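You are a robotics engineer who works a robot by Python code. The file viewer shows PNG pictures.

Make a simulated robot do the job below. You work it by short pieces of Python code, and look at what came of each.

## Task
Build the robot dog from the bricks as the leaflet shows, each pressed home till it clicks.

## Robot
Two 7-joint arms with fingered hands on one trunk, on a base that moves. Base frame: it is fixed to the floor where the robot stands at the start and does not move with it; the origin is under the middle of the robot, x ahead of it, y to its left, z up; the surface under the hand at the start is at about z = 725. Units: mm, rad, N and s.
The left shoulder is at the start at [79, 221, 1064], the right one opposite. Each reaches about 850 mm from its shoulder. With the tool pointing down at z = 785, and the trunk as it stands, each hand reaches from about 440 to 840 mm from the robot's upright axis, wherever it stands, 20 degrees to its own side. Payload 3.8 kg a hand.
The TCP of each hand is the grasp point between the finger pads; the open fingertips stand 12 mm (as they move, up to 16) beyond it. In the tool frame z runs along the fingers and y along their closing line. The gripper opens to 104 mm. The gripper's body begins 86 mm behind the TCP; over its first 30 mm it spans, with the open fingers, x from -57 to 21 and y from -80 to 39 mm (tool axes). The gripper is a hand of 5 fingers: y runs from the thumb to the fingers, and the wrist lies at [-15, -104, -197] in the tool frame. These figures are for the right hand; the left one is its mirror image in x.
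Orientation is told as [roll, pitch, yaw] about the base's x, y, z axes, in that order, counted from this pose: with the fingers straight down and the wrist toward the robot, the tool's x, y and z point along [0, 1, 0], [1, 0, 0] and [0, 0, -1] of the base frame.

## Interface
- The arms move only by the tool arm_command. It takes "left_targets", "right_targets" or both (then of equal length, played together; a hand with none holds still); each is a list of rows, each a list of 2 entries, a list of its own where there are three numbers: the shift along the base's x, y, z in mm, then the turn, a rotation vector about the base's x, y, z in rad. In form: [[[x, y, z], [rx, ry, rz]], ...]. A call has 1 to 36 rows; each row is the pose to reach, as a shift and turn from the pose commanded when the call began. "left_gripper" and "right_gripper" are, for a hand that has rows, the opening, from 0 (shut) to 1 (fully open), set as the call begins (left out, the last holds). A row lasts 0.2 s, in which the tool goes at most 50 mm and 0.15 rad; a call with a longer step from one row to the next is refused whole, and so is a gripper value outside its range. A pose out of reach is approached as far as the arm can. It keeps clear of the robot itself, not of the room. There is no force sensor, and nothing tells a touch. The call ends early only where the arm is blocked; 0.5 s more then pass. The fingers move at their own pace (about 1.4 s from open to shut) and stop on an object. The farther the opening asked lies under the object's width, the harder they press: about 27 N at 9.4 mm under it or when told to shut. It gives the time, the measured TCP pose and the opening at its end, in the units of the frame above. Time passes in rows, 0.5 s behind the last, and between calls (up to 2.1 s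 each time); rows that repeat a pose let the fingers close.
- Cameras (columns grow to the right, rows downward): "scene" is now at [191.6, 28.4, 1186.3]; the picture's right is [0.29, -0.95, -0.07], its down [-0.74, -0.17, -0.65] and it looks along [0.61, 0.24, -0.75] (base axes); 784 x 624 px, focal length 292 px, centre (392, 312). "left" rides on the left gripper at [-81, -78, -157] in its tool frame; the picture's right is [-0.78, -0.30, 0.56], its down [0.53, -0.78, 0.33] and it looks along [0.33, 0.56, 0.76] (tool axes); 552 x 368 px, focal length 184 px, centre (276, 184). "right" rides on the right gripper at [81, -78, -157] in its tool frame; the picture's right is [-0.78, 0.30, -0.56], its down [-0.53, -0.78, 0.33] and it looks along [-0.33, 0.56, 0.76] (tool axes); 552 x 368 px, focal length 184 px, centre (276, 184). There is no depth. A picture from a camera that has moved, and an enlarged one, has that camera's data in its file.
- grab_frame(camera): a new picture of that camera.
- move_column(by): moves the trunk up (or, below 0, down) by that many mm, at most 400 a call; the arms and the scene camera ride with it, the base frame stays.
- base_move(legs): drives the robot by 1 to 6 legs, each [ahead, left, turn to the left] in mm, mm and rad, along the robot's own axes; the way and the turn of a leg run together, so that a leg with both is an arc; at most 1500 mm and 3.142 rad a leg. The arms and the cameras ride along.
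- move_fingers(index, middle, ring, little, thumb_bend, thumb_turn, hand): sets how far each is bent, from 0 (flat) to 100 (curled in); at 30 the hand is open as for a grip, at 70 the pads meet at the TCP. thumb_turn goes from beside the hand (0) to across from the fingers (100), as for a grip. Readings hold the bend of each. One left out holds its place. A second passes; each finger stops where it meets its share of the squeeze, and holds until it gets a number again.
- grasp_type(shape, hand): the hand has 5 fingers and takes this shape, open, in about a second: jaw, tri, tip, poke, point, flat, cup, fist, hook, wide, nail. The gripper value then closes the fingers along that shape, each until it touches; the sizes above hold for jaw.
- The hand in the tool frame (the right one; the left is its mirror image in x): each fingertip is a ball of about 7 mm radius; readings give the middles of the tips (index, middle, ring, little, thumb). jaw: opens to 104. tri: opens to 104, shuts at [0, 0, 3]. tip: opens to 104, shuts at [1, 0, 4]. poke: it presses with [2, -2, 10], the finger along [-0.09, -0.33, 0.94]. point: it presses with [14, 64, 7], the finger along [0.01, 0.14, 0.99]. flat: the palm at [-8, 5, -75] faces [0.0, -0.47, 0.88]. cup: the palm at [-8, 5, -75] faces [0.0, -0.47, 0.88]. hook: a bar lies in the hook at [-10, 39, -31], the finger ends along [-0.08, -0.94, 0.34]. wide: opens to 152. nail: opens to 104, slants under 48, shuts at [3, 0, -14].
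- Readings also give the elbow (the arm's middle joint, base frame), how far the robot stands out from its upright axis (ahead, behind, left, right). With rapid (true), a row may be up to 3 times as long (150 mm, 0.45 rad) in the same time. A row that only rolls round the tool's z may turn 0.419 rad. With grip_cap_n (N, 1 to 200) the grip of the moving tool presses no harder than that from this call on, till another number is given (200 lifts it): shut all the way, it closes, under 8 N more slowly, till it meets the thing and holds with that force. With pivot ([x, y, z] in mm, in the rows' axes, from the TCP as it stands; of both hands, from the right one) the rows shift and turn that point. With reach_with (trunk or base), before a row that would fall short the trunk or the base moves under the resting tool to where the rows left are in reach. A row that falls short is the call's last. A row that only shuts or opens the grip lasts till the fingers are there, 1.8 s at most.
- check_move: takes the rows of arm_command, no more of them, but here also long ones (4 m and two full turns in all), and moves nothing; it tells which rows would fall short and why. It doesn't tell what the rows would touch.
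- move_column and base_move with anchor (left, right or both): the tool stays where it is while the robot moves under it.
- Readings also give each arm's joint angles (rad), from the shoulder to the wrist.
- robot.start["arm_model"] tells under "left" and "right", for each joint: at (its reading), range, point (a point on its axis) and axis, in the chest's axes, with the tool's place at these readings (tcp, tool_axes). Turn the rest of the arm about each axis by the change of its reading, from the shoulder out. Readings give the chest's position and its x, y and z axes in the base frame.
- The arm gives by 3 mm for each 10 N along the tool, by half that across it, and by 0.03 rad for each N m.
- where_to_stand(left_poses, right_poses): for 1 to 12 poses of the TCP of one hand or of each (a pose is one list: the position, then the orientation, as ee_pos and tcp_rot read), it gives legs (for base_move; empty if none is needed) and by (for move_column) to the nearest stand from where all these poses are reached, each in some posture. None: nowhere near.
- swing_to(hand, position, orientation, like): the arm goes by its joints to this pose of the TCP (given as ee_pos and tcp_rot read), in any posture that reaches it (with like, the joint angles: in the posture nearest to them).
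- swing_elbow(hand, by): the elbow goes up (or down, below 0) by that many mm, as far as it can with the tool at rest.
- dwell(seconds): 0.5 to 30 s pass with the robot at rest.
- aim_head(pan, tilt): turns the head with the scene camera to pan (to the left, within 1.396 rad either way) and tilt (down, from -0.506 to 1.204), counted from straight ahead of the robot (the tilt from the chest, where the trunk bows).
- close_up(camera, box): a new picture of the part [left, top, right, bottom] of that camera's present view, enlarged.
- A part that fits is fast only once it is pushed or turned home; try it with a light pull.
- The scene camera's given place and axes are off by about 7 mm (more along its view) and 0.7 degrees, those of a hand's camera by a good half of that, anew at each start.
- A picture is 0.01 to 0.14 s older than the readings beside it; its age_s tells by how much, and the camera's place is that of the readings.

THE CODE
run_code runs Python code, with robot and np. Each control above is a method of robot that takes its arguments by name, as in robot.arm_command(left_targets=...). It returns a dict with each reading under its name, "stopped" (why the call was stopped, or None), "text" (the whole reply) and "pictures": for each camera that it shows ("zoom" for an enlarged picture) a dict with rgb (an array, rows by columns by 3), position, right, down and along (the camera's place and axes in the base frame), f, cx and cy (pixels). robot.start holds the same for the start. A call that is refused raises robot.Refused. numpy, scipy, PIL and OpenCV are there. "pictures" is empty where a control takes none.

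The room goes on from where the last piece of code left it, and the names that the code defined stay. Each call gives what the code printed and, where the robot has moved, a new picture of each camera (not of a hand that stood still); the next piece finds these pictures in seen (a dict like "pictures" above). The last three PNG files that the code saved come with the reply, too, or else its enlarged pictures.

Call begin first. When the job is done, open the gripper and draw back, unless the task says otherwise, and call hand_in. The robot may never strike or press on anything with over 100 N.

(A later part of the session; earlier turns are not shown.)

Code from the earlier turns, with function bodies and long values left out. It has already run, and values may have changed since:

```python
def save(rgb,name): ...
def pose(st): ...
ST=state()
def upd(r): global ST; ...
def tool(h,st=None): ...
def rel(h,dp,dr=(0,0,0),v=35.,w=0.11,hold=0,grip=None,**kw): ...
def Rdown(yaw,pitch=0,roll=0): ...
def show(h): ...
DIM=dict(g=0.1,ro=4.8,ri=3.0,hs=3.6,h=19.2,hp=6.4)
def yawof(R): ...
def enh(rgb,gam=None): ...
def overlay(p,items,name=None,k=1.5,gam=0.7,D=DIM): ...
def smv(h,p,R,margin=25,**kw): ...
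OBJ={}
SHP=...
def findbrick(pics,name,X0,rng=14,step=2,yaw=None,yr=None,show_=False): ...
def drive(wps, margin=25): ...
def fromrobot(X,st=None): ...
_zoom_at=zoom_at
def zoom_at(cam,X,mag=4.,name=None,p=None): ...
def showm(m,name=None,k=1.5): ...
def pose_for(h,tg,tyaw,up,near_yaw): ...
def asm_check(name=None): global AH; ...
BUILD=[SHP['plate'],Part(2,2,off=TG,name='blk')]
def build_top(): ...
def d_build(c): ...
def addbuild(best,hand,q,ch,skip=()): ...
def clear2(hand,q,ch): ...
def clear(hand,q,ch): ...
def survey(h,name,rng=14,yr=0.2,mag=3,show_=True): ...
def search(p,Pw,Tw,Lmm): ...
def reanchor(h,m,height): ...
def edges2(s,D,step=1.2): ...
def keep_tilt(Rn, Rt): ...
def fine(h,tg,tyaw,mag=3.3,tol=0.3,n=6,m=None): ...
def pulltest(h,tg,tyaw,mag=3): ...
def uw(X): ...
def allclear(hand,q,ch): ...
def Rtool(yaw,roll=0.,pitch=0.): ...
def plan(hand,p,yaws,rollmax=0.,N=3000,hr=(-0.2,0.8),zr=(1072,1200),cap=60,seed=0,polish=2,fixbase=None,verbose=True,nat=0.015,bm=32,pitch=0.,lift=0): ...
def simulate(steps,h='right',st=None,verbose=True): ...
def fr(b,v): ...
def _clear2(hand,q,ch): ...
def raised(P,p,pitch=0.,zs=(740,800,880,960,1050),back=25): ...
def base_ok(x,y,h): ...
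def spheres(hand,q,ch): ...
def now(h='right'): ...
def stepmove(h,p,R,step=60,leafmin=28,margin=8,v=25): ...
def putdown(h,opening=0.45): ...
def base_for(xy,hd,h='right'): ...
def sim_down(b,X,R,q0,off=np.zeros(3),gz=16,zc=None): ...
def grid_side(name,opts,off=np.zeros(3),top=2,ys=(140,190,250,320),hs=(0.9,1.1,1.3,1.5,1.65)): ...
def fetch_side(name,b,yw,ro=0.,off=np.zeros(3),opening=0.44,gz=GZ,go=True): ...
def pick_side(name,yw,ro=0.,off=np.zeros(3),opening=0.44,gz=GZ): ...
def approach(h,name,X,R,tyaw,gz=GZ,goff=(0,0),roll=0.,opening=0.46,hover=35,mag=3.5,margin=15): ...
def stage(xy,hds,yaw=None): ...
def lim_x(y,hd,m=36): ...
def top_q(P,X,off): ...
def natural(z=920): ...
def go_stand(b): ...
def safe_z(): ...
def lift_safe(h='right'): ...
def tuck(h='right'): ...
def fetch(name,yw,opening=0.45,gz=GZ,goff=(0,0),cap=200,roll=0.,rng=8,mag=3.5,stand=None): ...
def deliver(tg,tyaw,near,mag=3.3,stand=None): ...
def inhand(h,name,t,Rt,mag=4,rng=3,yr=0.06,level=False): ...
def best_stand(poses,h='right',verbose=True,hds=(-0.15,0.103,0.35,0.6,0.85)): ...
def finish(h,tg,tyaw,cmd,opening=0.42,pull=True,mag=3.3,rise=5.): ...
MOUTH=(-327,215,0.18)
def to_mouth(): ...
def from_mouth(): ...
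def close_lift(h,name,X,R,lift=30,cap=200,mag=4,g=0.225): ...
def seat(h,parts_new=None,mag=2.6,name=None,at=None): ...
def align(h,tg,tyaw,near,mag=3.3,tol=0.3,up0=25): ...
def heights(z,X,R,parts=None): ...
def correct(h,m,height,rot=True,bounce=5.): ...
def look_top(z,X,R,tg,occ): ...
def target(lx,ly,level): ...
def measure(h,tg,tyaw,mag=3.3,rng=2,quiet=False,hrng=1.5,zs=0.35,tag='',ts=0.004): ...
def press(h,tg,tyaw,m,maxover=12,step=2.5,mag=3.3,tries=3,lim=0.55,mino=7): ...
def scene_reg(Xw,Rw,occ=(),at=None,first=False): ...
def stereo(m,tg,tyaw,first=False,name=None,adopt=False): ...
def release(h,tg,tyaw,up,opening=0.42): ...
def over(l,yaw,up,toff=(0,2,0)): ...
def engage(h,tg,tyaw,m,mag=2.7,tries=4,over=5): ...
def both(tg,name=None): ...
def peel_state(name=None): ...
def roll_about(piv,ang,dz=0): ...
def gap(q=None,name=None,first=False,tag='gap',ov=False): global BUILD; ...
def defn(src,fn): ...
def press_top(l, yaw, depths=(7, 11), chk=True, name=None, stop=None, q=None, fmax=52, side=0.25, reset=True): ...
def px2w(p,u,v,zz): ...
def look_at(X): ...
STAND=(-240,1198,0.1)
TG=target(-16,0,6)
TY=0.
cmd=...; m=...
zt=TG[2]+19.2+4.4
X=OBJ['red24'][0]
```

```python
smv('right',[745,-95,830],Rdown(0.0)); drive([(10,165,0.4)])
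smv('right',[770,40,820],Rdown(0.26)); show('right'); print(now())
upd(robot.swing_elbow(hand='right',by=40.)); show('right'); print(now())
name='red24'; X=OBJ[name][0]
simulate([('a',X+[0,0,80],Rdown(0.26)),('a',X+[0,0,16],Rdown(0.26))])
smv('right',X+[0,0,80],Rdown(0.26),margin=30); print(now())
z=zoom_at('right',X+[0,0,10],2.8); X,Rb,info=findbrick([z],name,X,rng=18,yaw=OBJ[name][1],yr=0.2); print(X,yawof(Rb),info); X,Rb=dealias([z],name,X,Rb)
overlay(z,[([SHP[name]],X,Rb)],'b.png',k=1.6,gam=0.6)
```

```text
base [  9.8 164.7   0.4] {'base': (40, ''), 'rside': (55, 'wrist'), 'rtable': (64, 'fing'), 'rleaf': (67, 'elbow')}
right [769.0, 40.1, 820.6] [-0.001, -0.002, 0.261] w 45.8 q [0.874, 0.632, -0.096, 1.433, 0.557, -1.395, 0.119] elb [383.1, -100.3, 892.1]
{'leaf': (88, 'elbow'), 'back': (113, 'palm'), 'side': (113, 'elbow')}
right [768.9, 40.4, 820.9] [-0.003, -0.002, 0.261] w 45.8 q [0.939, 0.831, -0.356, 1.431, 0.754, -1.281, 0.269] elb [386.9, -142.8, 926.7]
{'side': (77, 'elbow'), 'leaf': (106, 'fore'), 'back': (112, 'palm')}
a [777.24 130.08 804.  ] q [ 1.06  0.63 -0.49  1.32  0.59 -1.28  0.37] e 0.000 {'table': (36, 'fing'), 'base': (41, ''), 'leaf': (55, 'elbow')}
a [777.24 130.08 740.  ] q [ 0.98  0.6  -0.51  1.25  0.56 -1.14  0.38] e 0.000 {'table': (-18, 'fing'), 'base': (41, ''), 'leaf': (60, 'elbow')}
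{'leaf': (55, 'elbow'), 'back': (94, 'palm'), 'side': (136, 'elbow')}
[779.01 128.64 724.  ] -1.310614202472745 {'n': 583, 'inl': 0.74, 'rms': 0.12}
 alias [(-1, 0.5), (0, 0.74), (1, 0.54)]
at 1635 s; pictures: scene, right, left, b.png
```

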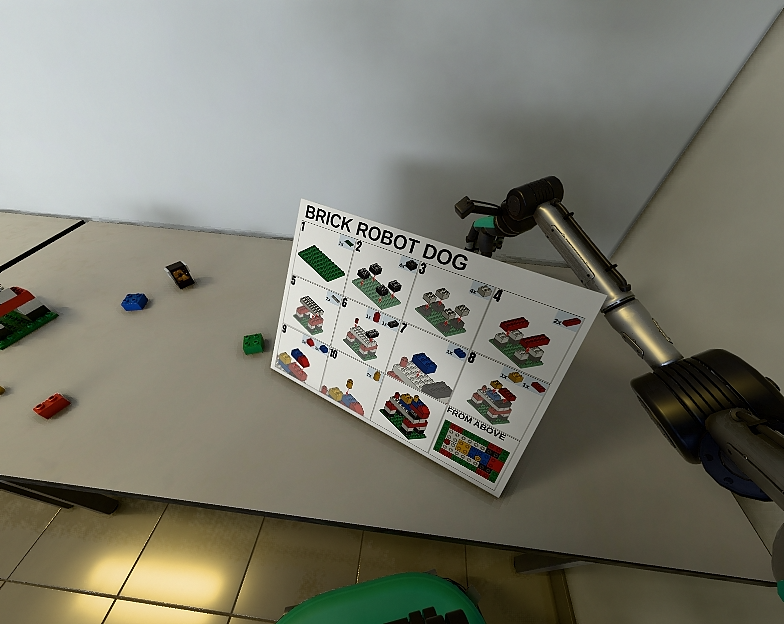

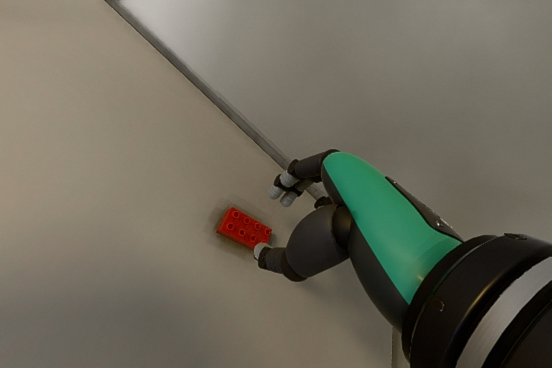

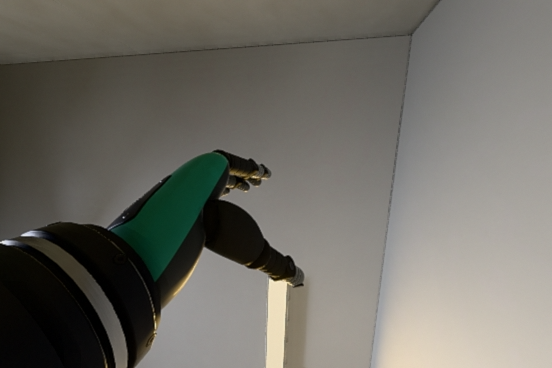

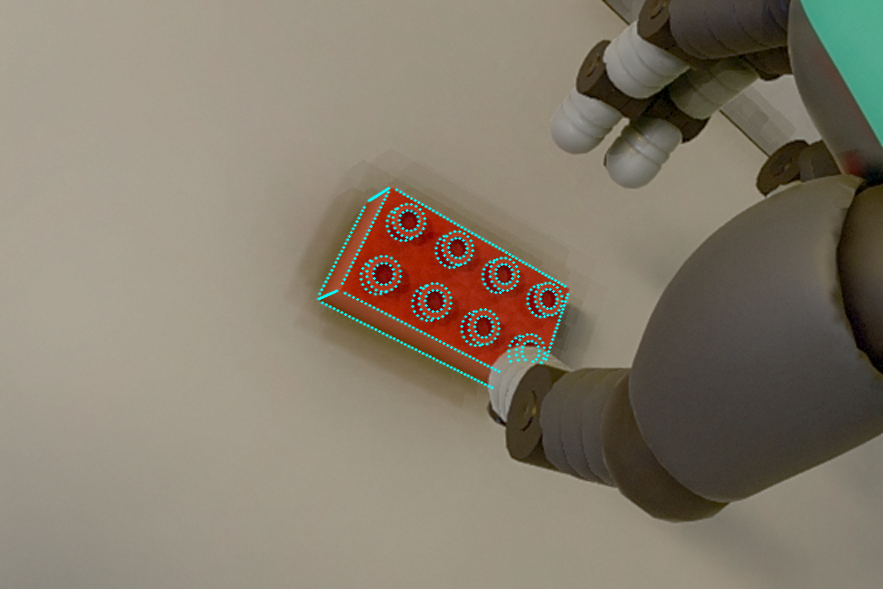

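```python
X,Rb=approach('right',name,X,Rb,0.26,opening=0.45,mag=3,gz=17.3)
close_lift('right',name,X,Rb,lift=30,mag=3.2,g=0.215)
smv('right',[770,40,820],Rdown(0.26)); upd(robot.swing_elbow(hand='right',by=float(890-ST['right_elbow'][2]))); show('right'); print(now())
smv('right',[735,20,830],Rdown(0.2)); x,y,h=pose(ST); drive([(x,y,0.28),(5,200,0.28),(5,200,0.18)])
smv('right',[685,-130,830],Rdown(-0.1)); drive([(-200,200,0.18)])
smv('right',fromrobot([520,-420,830]),Rdown(-0.1)); drive([MOUTH]); from_mouth(); show('right')
```

```text
approach [778.51 129.24 723.38] -1.309 {'n': 470, 'inl': 0.78, 'rms': 0.1} [-0.31 -0.   -0.68] [-0. -0. -0.]
 in hand [ 0.15  1.37 16.8 ] tilt/yaw world [    1.    -0. -1302.] {'n': 448, 'inl': 0.76, 'rms': 0.12} w 27.1
 in hand [ 0.09  0.92 16.84] tilt/yaw world [    1.     5. -1310.] {'n': 445, 'inl': 0.74, 'rms': 0.12} w 28.5
[8.0, 21.2, 3.7] [-8.2, 22.0, 3.0] [0.5, -20.4, 1.9]
right [768.7, 40.2, 819.2] [-0.001, 0.0, 0.262] w 28.3 q [0.88, 0.634, -0.105, 1.429, 0.559, -1.393, 0.124] elb [384.8, -102.3, 892.8]
{'leaf': (87, 'elbow'), 'back': (112, 'palm'), 'side': (114, 'elbow')}
base [  6.2  196.3    0.19] {'base': (41, ''), 'rside': (56, 'elbow'), 'rtable': (58, 'elbow'), 'rleaf': (91, 'fore')}
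base [-200.5   201.5     0.19] {'rleaf': (42, 'cam'), 'rside': (57, 'elbow'), 'rtable': (62, 'elbow'), 'base': (74, '')}
base [-325.6   220.8     0.18] {'rtable': (64, 'fing'), 'rside': (70, 'elbow'), 'rleaf': (129, 'cam'), 'base': (190, '')}
base [-344.6   759.8     0.18] {'rtable': (67, 'fing'), 'rleaf': (93, 'fing'), 'rside': (101, 'elbow'), 'base': (223, '')}
right [231.6, 608.9, 919.5] [-0.002, 0.002, 0.378] w 28.1 q [0.897, 0.841, -0.29, 2.049, 0.916, -1.646, 0.393] elb [-52.0, 369.5, 925.9]
at 1661 s; pictures: scene, right, left, a.png
```

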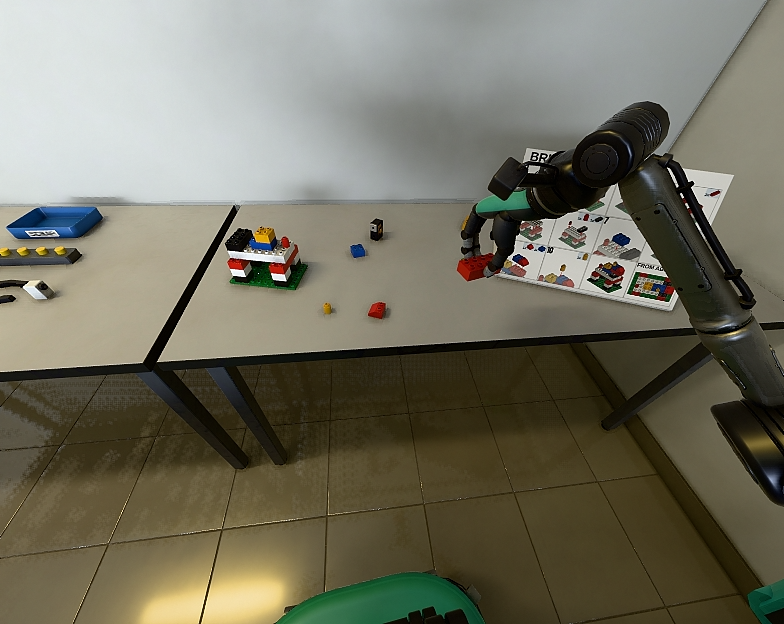

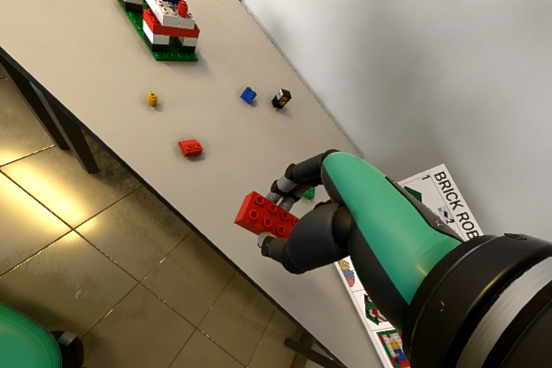

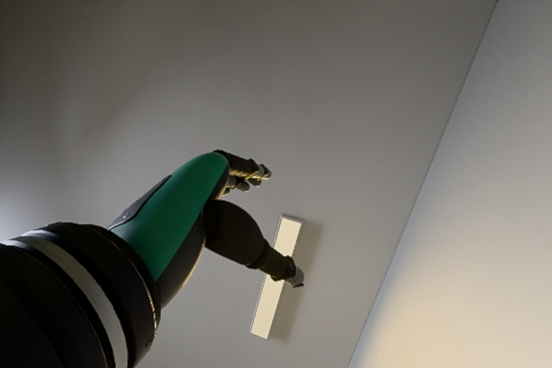

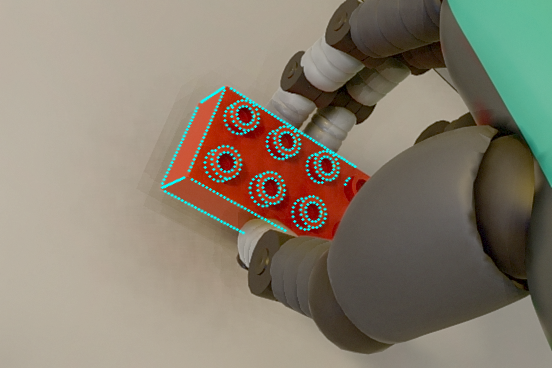

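```python
TG=target(48,0,6); TY=0.; ZOFF=4; TS=0.006
m=bring(TG,TY,-0.14,mag=2.6,up=30); m=fine3(m,TG,TY,mag=2.6); show('right')
```

```text
base [-241.6 1194.3    0.1] {'rbuild': (51, 'fing'), 'base': (70, ''), 'rtable': (141, 'elbow'), 'laisle': (244, 'elbow')}
build [ 432.33 1045.66  724.53] 1.446 {'n': 3391, 'inl': 0.39, 'rms': 0.15}
 m2 [ 0.09  0.5  30.8 ] mrad [4. 7. 8.] inl 0.64 0.55 0.73 hand [-0.1  1.1 17.1]
 m2 [-0.23  0.12 11.62] mrad [ 6.  5. -8.] inl 0.67 0.56 0.71 hand [-0.4  1.3 17.3]
 m2 [-0.17  0.07  5.63] mrad [-2.  6. -1.] inl 0.63 0.55 0.71 hand [-0.4  1.2 17.3]
right [438.4, 1092.0, 850.7] [0.004, -0.014, -0.136] w 28.2 q [1.141, 0.443, -0.663, 1.56, 0.387, -1.583, 0.78] elb [97.4, 899.5, 913.7]
at 1672 s; pictures: scene, right, left, a.png, b.png
```

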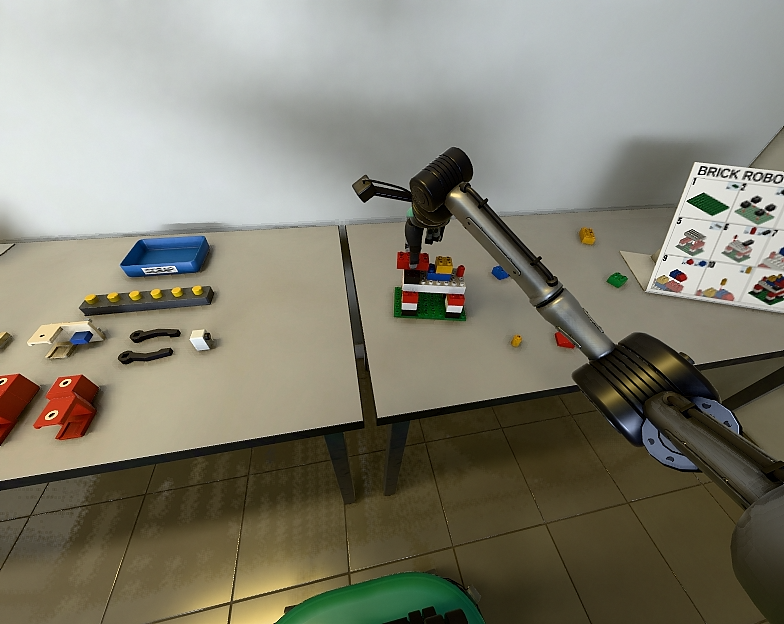

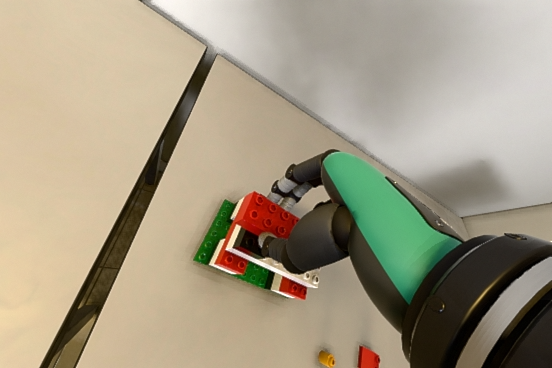

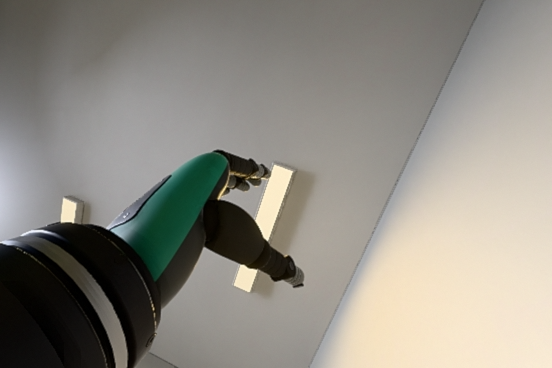

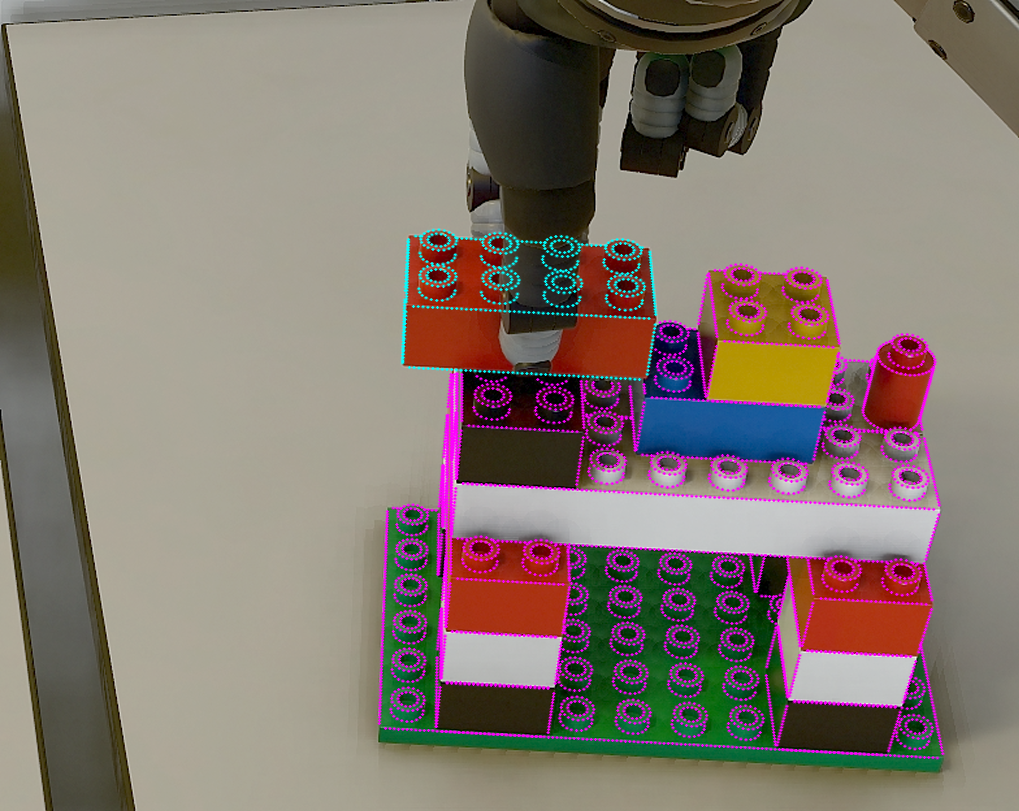

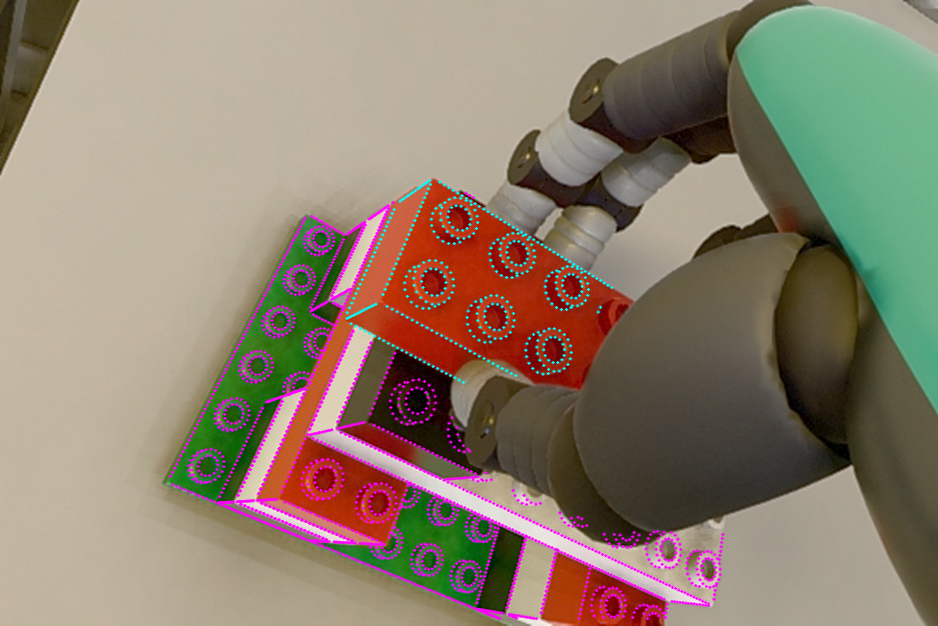

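```python
m,cmd=down2(m,TG,TY,2.6,levels=(1.5,-2))
assert m['e'][2]<3.5 and np.linalg.norm(m['e'][:2])<0.6
m['e'][2]=cmd; m,cmd=down2(m,TG,TY,2.6,levels=(-5,-7.5))
release('right',TG,TY,-cmd-0.5+max(0,m['e'][2]),opening=0.42); rel('right',[0,0,15],v=15,hold=1); gap2(name='a.png'); gap()
```

```text
cmd 1.5 m2 [-0.11 -0.12  3.31] mrad [-3.  6. -1.] inl 0.64 0.54 0.71 hand [-0.5  1.3 17.2]
cmd -2 m2 [-0.15 -0.06  2.89] mrad [-6.  6. -1.] inl 0.66 0.55 0.72 hand [-0.4  1.2 16.6]
cmd -5 m2 [-0.06 -0.1   2.68] mrad [-10.   8.   1.] inl 0.65 0.55 0.72 hand [-0.5  1.2 16.4]
cmd -7.5 m2 [-0.1  -0.09  0.01] mrad [-13.  10.   1.] inl 0.68 0.57 0.71 hand [-0.5  1.2 16.4]
gap2 red24 [-0.1, 0.3, 0.0, 0.2] xy [0. 0.] inl 0.72 0.54 0.71
gap red24 ends +x -x +y -y [-0.1, 0.3, -0.0, 0.2] inl 0.7 build 0.71
at 1679 s; pictures: scene, right, a.png
```

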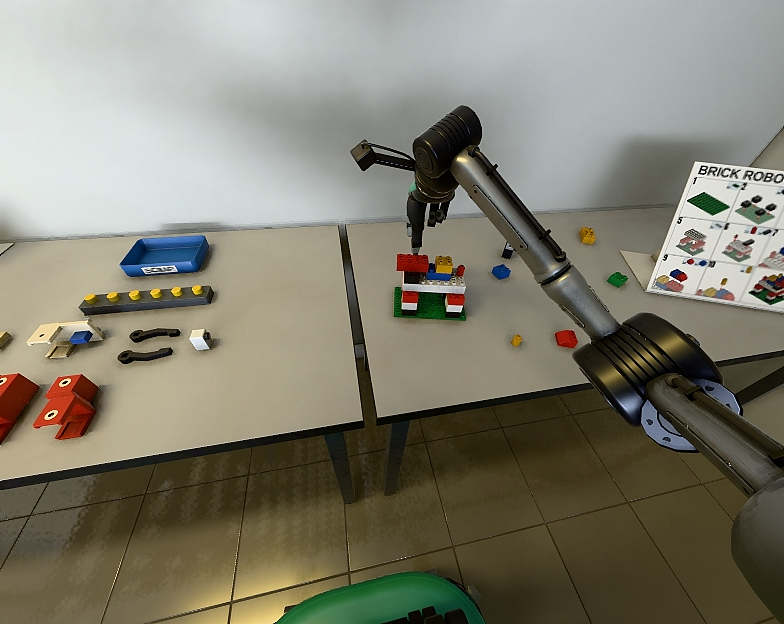

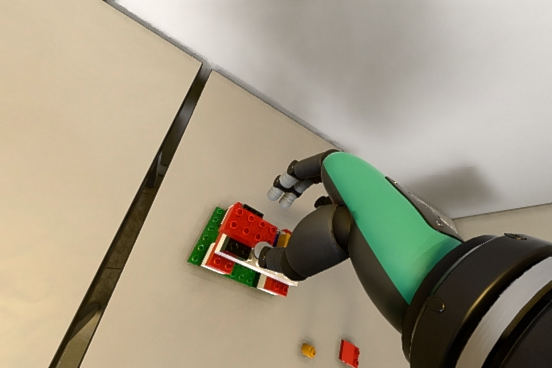

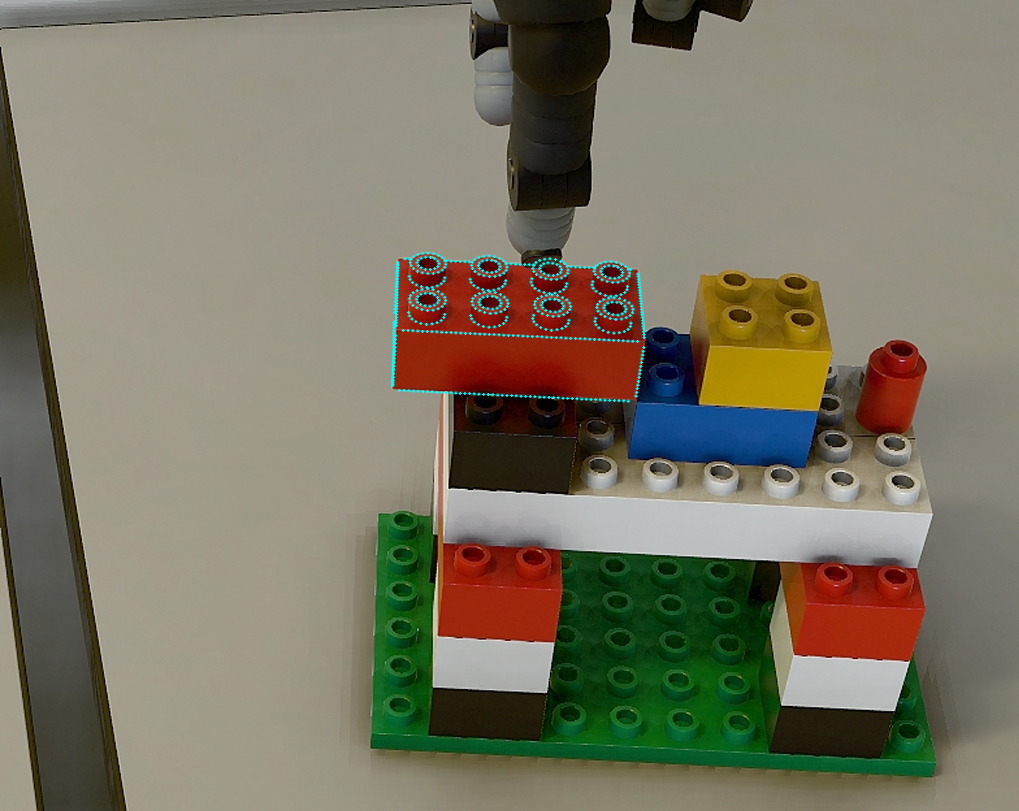

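```python
rel('right',[0,0,0],grip=0.07); zt=TG[2]+19.2+4.4
drive([(-235,1110,0.25)]); smv('right',over([40,0,zt],1.44,25,(0,9.3,0))[0],Rdown(1.44)); gap2(first=True)
hh=press_top([40,0,zt],1.44,depths=(10,),side=0.18)
rel('right',[0,0,35],v=15,hold=1,grip=0.45); gap2(name='c.png')
name='blue22'
X,Rb=goto_obj(name,0.365,up=80,mag=3.3)
```

```text
base [-237.6  1111.1     0.25] {'rbuild': (28, 'fing'), 'base': (75, ''), 'rtable': (114, 'elbow'), 'laisle': (308, 'elbow')}
gap2 red24 [0.2, 0.6, 0.3, 0.5] xy [-0.  0.] inl 0.74 0.58 0.7
 press [40  0] over 10 ~33 N tool y 1.2 tips [9.8, 4.5] [9.9, 4.1] gap red24 ends +x -x +y -y [0.2, -0.0, 0.0, 0.2] inl 0.59 build 0.71
   slid [ 1.4  0.4 -0.4] 0.55
gap2 red24 [0.2, 0.1, 0.1, 0.2] xy [-0.  0.] inl 0.79 0.57 0.7
stand [-65.81 685.57   0.1 ] cost 0.07 [ 1.17  0.08 -1.09  1.32  0.39 -1.27  0.78]
base [-65.2 685.    0.1] {'base': (34, ''), 'rbuild': (59, 'fing'), 'rleaf': (69, 'palm'), 'rtable': (99, 'elbow')}
survey [535.74 836.59 724.  ] 0.37 {'n': 366, 'inl': 0.77, 'rms': 0.12}
right [535.9, 835.8, 804.7] [-0.005, 0.0, 0.364] w 44.4 q [1.267, 0.075, -1.052, 1.377, 0.464, -1.396, 0.768] elb [293.2, 500.9, 925.6]
at 1705 s; pictures: scene, right, left, c.png, b.png
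```

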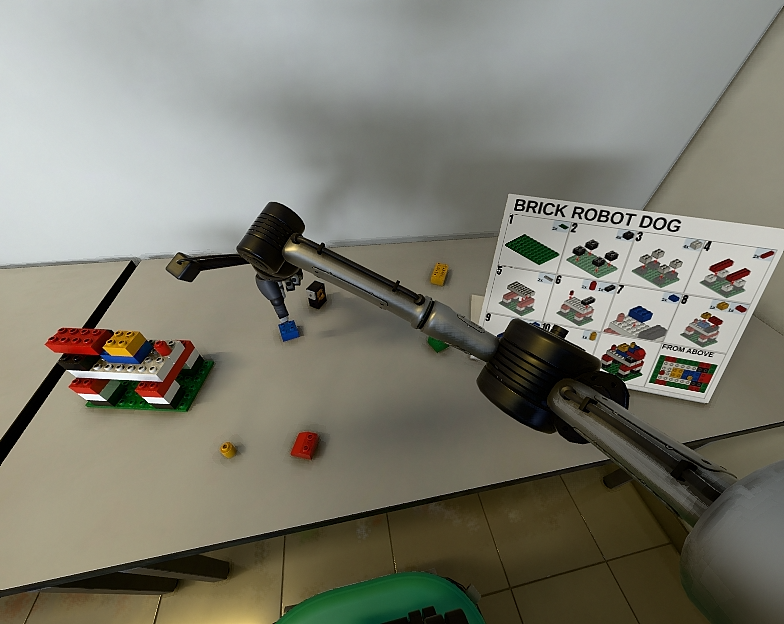

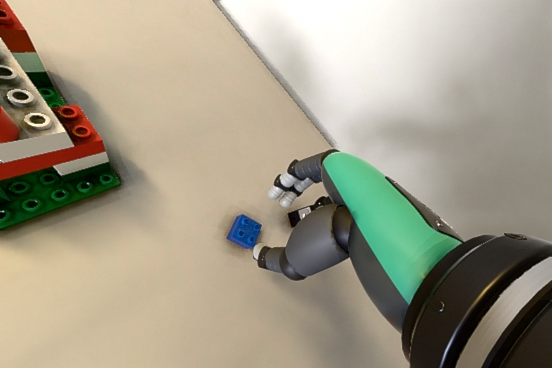

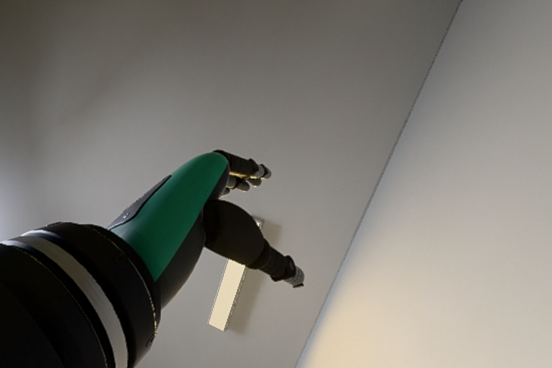

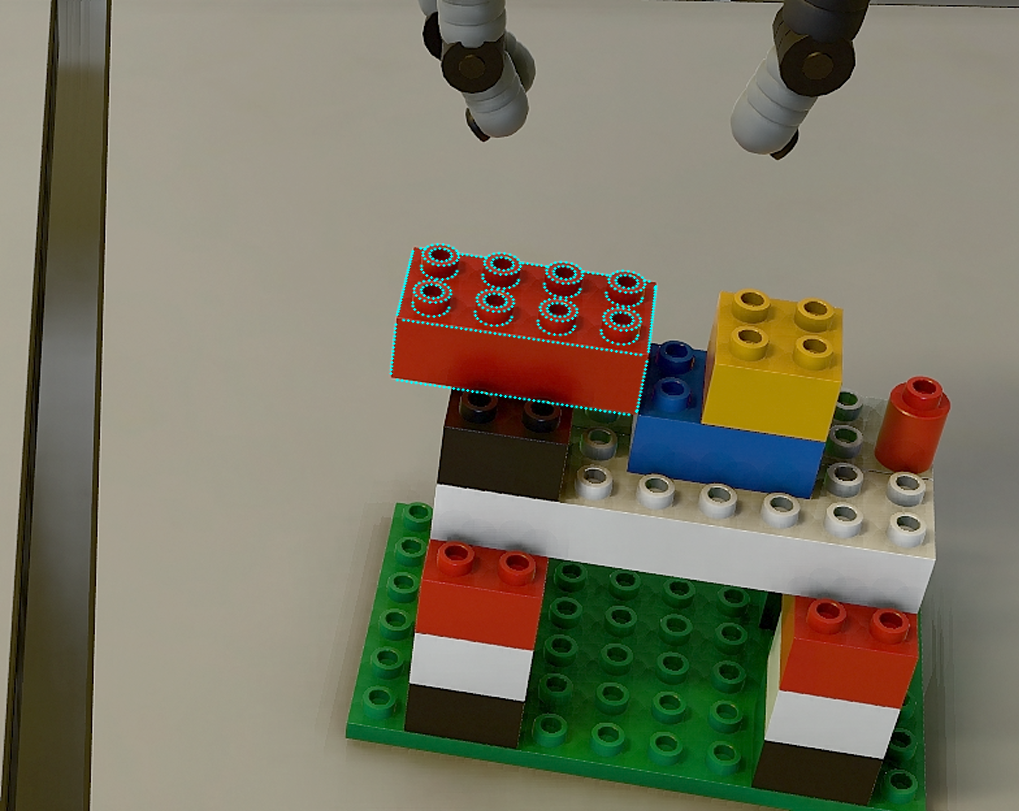

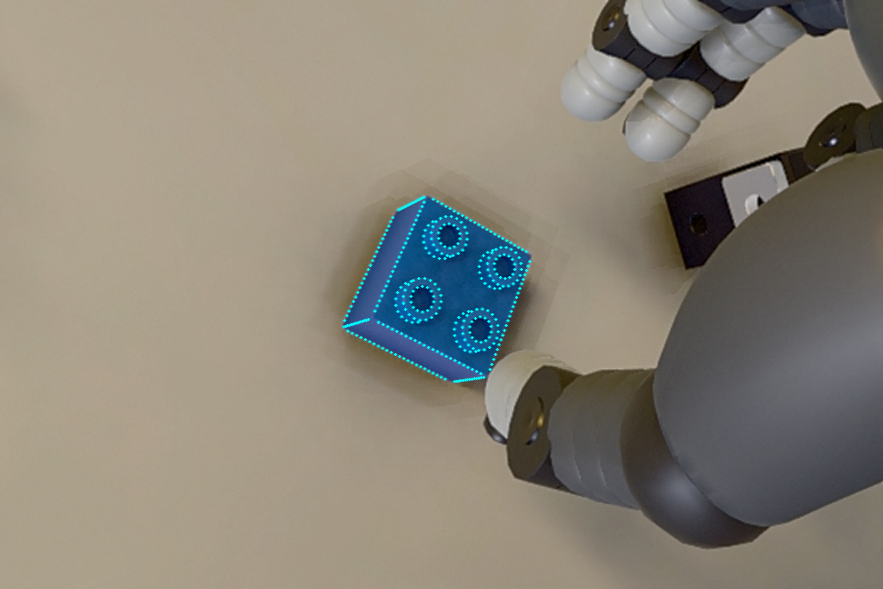

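```python
X,Rb=approach('right',name,X,Rb,0.37,opening=0.45,mag=3.5)
close_lift('right',name,X,Rb,lift=30,mag=4,g=0.22)
TG=target(32,0,7); TY=0.; ZOFF=2; TS=0.003
lift_safe(); smv('right',fromrobot([540,-60,safe_z()]),Rdown(pose(ST)[2]+0.35)); go_stand(STAND)
m=bring(TG,TY,-0.14,mag=2.7,up=30); m=fine3(m,TG,TY,mag=2.7,n=6); show('right')
```

```text
approach [535.05 834.82 723.46] 0.367 {'n': 366, 'inl': 0.74, 'rms': 0.1} [-0.31 -0.15 -1.14] [-0. -0.  0.]
 in hand [-0.72 -2.14 15.9 ] tilt/yaw world [ -0.  -0. 361.] {'n': 324, 'inl': 0.74, 'rms': 0.12} w 26.1
 in hand [-0.85 -2.31 15.94] tilt/yaw world [ -7.   5. 353.] {'n': 323, 'inl': 0.73, 'rms': 0.13} w 26.0
[7.3, 18.1, 3.6] [-8.8, 18.2, 4.2] [0.2, -23.2, 2.8]
base [-239.9 1198.4    0.1] {'rbuild': (52, 'fing'), 'base': (80, ''), 'rtable': (116, 'elbow'), 'rleaf': (163, 'elbow')}
build [ 431.88 1045.66  722.68] 1.447 {'n': 3341, 'inl': 0.44, 'rms': 0.15}
 m2 [-0.22  0.31 27.78] mrad [3. 3. 5.] inl 0.61 0.56 0.74 hand [-0.7 -2.2 16.4]
 m2 [-0.02  0.5  11.36] mrad [4. 4. 3.] inl 0.63 0.57 0.72 hand [-0.8 -2.  16.7]
 m2 [0.17 0.   6.87] mrad [3. 4. 4.] inl 0.63 0.56 0.72 hand [-0.8 -2.1 16.6]
right [439.2, 1077.0, 870.4] [0.002, -0.001, -0.102] w 25.2 q [1.271, 0.585, -0.798, 1.569, 0.588, -1.546, 0.813] elb [102.4, 869.0, 950.5]
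at 1726 s; pictures: scene, right, left, a.png, b.png
```

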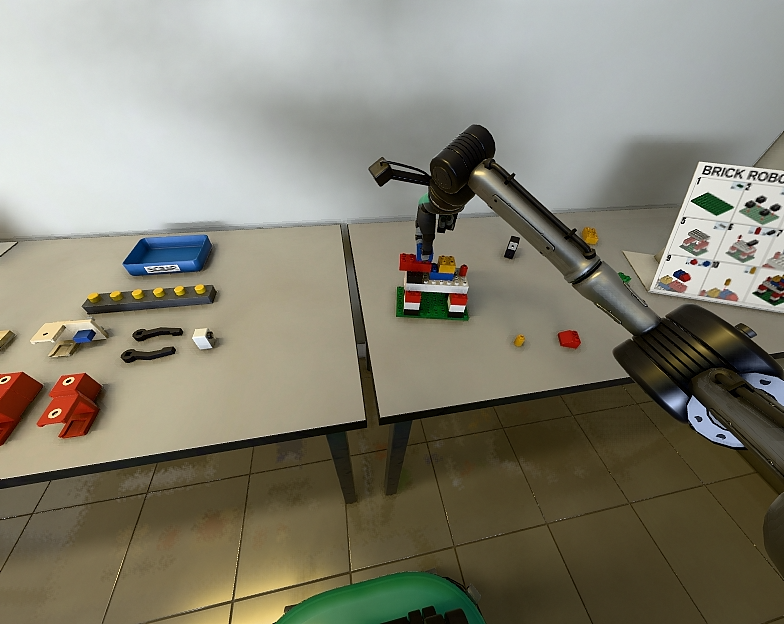

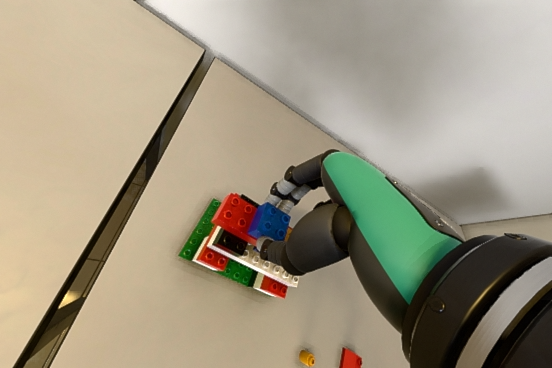

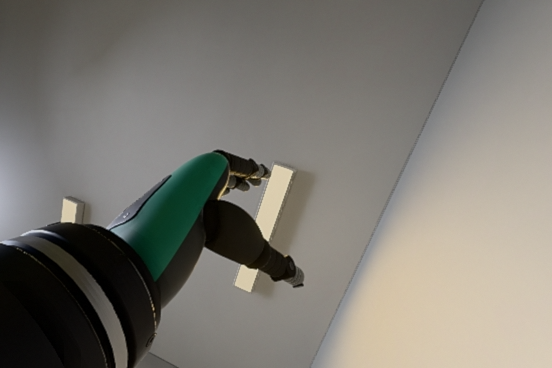

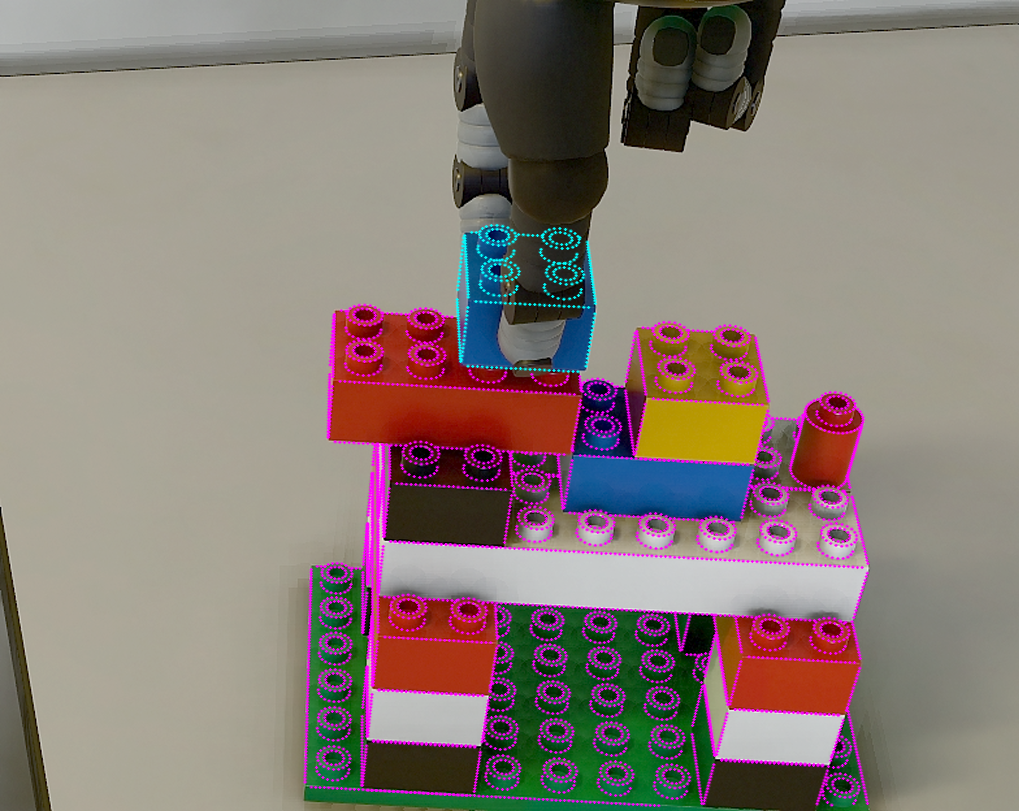

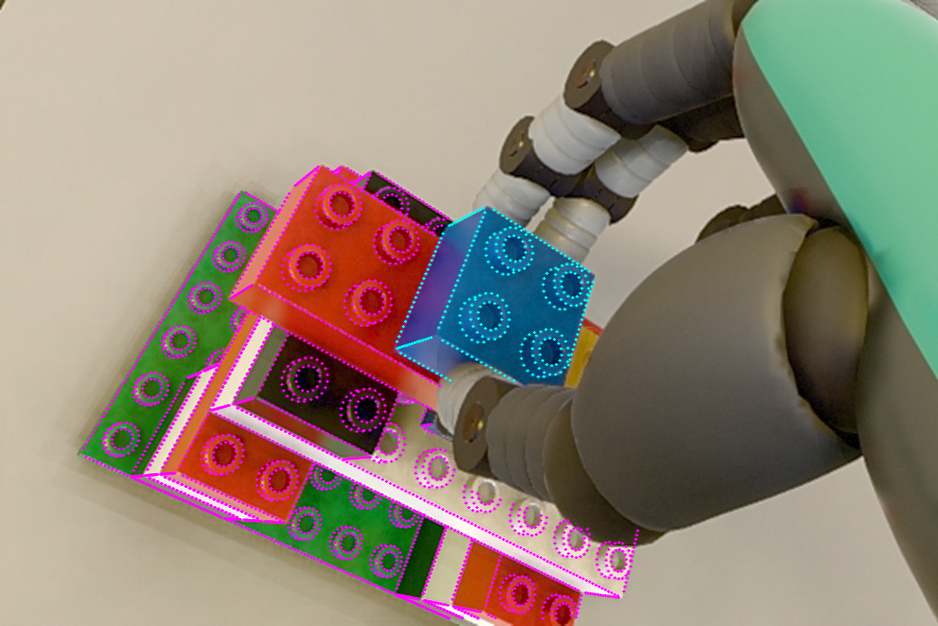

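```python
m,cmd=down2(m,TG,TY,2.7,levels=(1.5,-2))
assert m['e'][2]<3.5 and np.linalg.norm(m['e'][:2])<0.7
m['e'][2]=cmd; m,cmd=down2(m,TG,TY,2.7,levels=(-5,-7.5))
release('right',TG,TY,-cmd-0.5+max(0,m['e'][2]),opening=0.42); rel('right',[0,0,15],v=15,hold=1); gap2(name='a.png'); gap(); gap2(BUILD[-2])
```

```text
cmd 1.5 m2 [-0.11 -0.11  3.26] mrad [3. 2. 1.] inl 0.62 0.55 0.71 hand [-0.7 -2.1 16.1]
cmd -2 m2 [-0.08 -0.21  2.78] mrad [-3.  2.  4.] inl 0.64 0.57 0.71 hand [-1.1 -2.4 15.5]
cmd -5 m2 [-0.2  -0.29  2.6 ] mrad [-7.  1.  2.] inl 0.63 0.59 0.71 hand [-1.  -2.4 14.9]
cmd -7.5 m2 [ 0.02 -0.48 -0.24] mrad [-5.  1.  4.] inl 0.64 0.55 0.71 hand [-1.1 -2.2 15.1]
gap2 blue22 [0.0, 0.2, 0.2, 0.1] xy [0. 0.] inl 0.79 0.57 0.71
gap blue22 ends +x -x +y -y [0.1, 0.3, 0.1, 0.3] inl 0.75 build 0.71
gap2 red24 [-0.0, -0.3, -0.2, -0.1] xy [-0. -0.] inl 0.72 0.57 0.71
at 1734 s; pictures: scene, right, a.png
```

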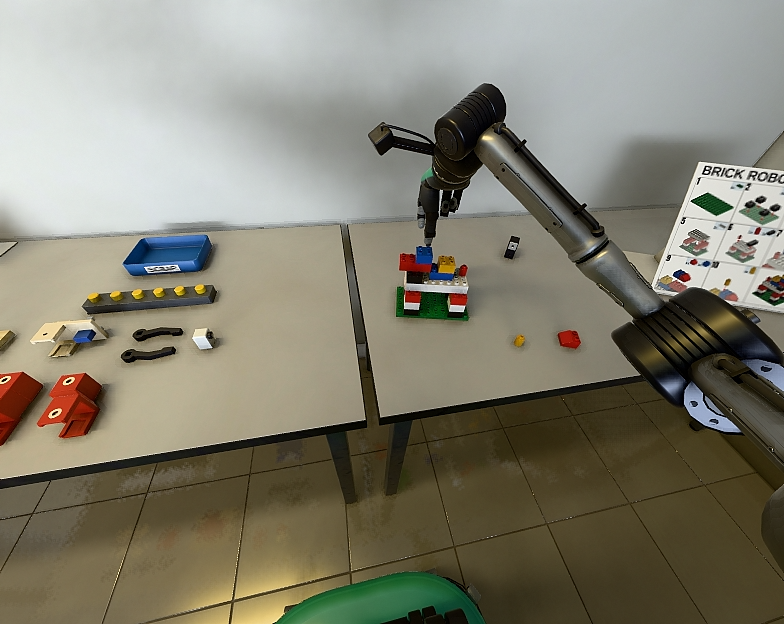

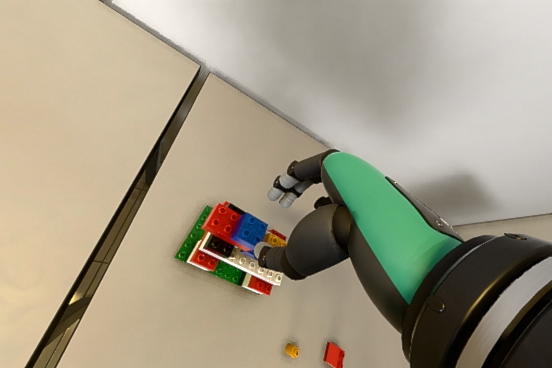

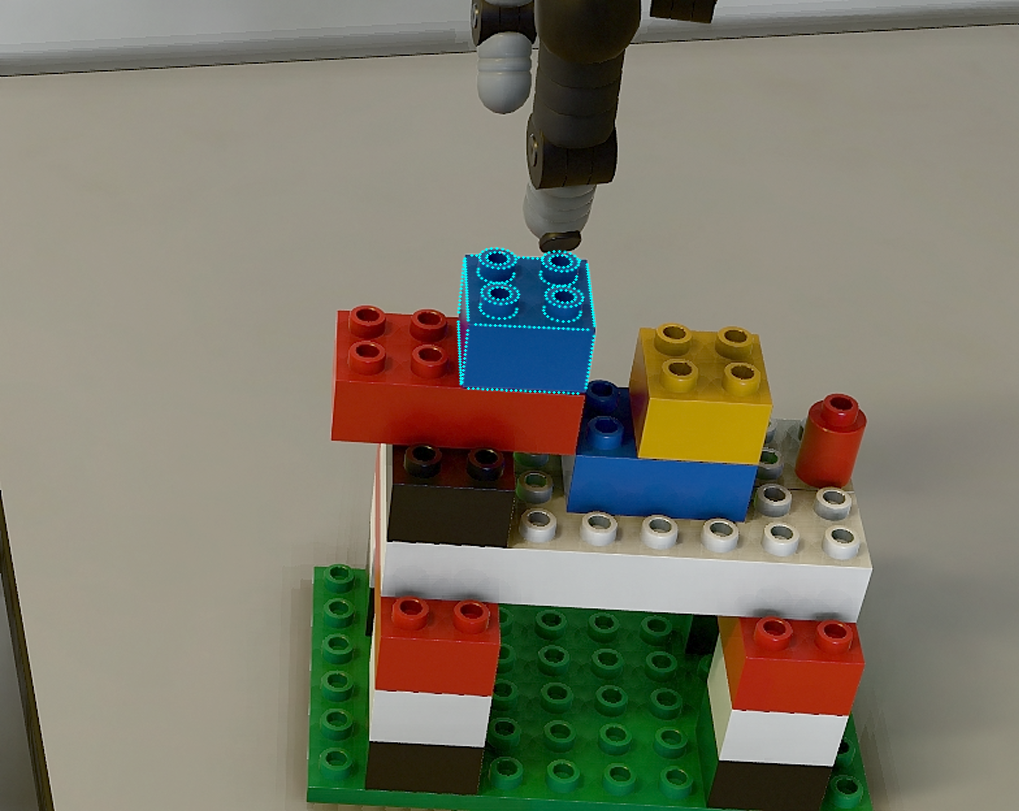

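```python
print(DIM); 
name='slope'
X,Rb=goto_obj(name,-0.27,up=80,mag=3.3)
```

```text
{'g': 0.28, 'ro': 4.63, 'ri': 2.82, 'hs': 4.3, 'h': 19.2, 'hp': 6.4}
stand [-294.08 1026.68   -0.15] cost 0.09 [ 1.05  0.58 -0.9   1.58  0.46 -1.31  0.88]
base [-294.1  1028.4    -0.15] {'rbuild': (67, 'fing'), 'base': (80, ''), 'rtable': (172, 'fing'), 'laisle': (314, 'flange')}
survey [306.66 775.88 724.  ] 1.296 {'n': 282, 'inl': 0.66, 'rms': 0.12}
right [315.6, 775.3, 805.7] [0.002, -0.001, -0.272] w 42.6 q [1.14, 0.586, -0.85, 1.649, 0.531, -1.443, 0.848] elb [-63.7, 624.4, 919.6]
at 1742 s; pictures: scene, right, left, b.png
```

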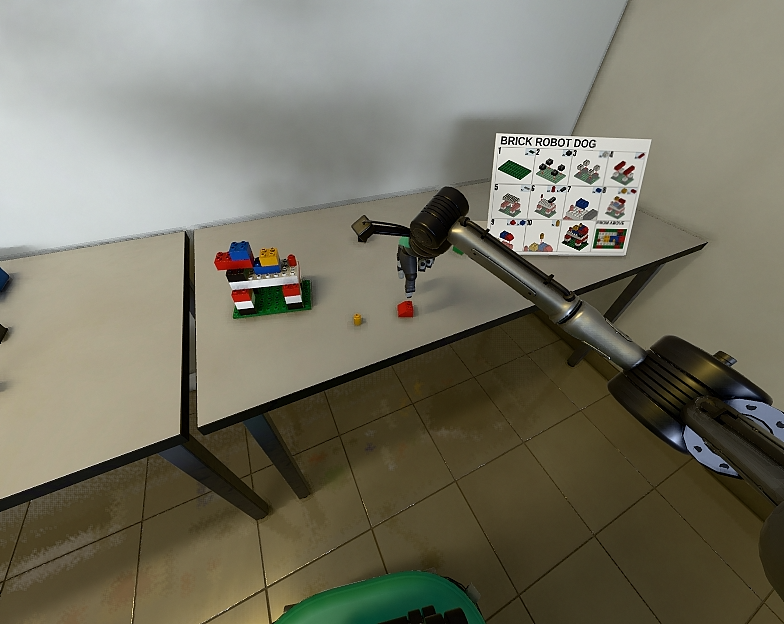

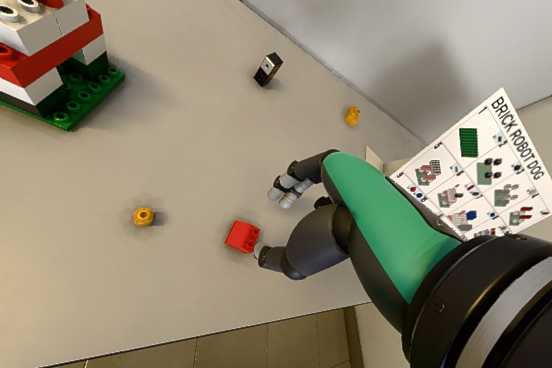

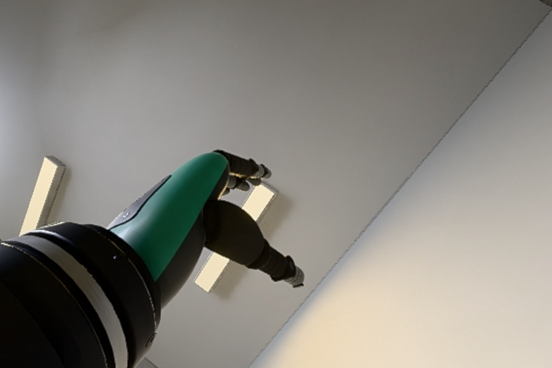

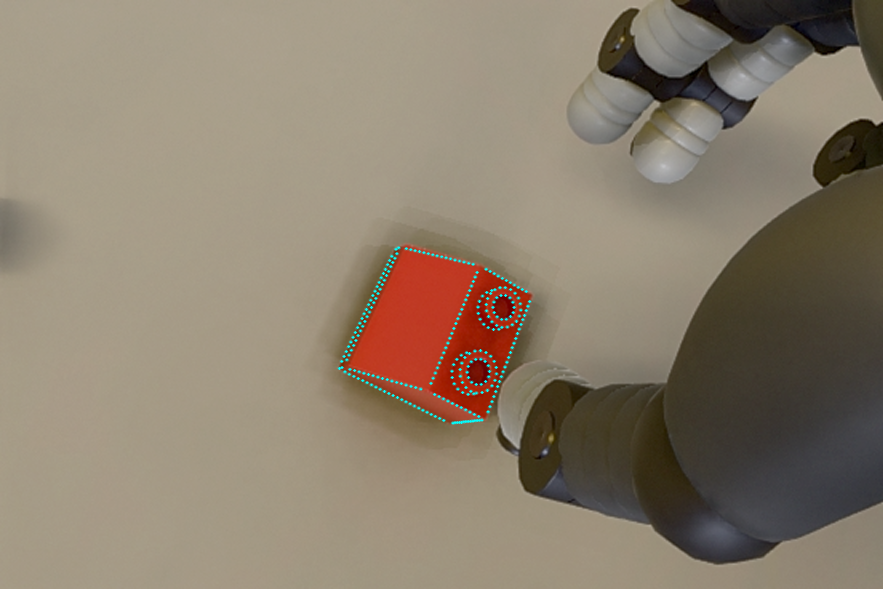

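```python
zs=_zoom_at('scene',X+[0,0,10],12); save(enh(zs['rgb'],0.7),'a.png')
z=zoom_at('right',X+[0,0,10],6); save(enh(z['rgb'],0.7),'b.png')
```

```text
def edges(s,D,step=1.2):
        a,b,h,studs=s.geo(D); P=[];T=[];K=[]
at 1742 s; pictures: a.png, b.png
```

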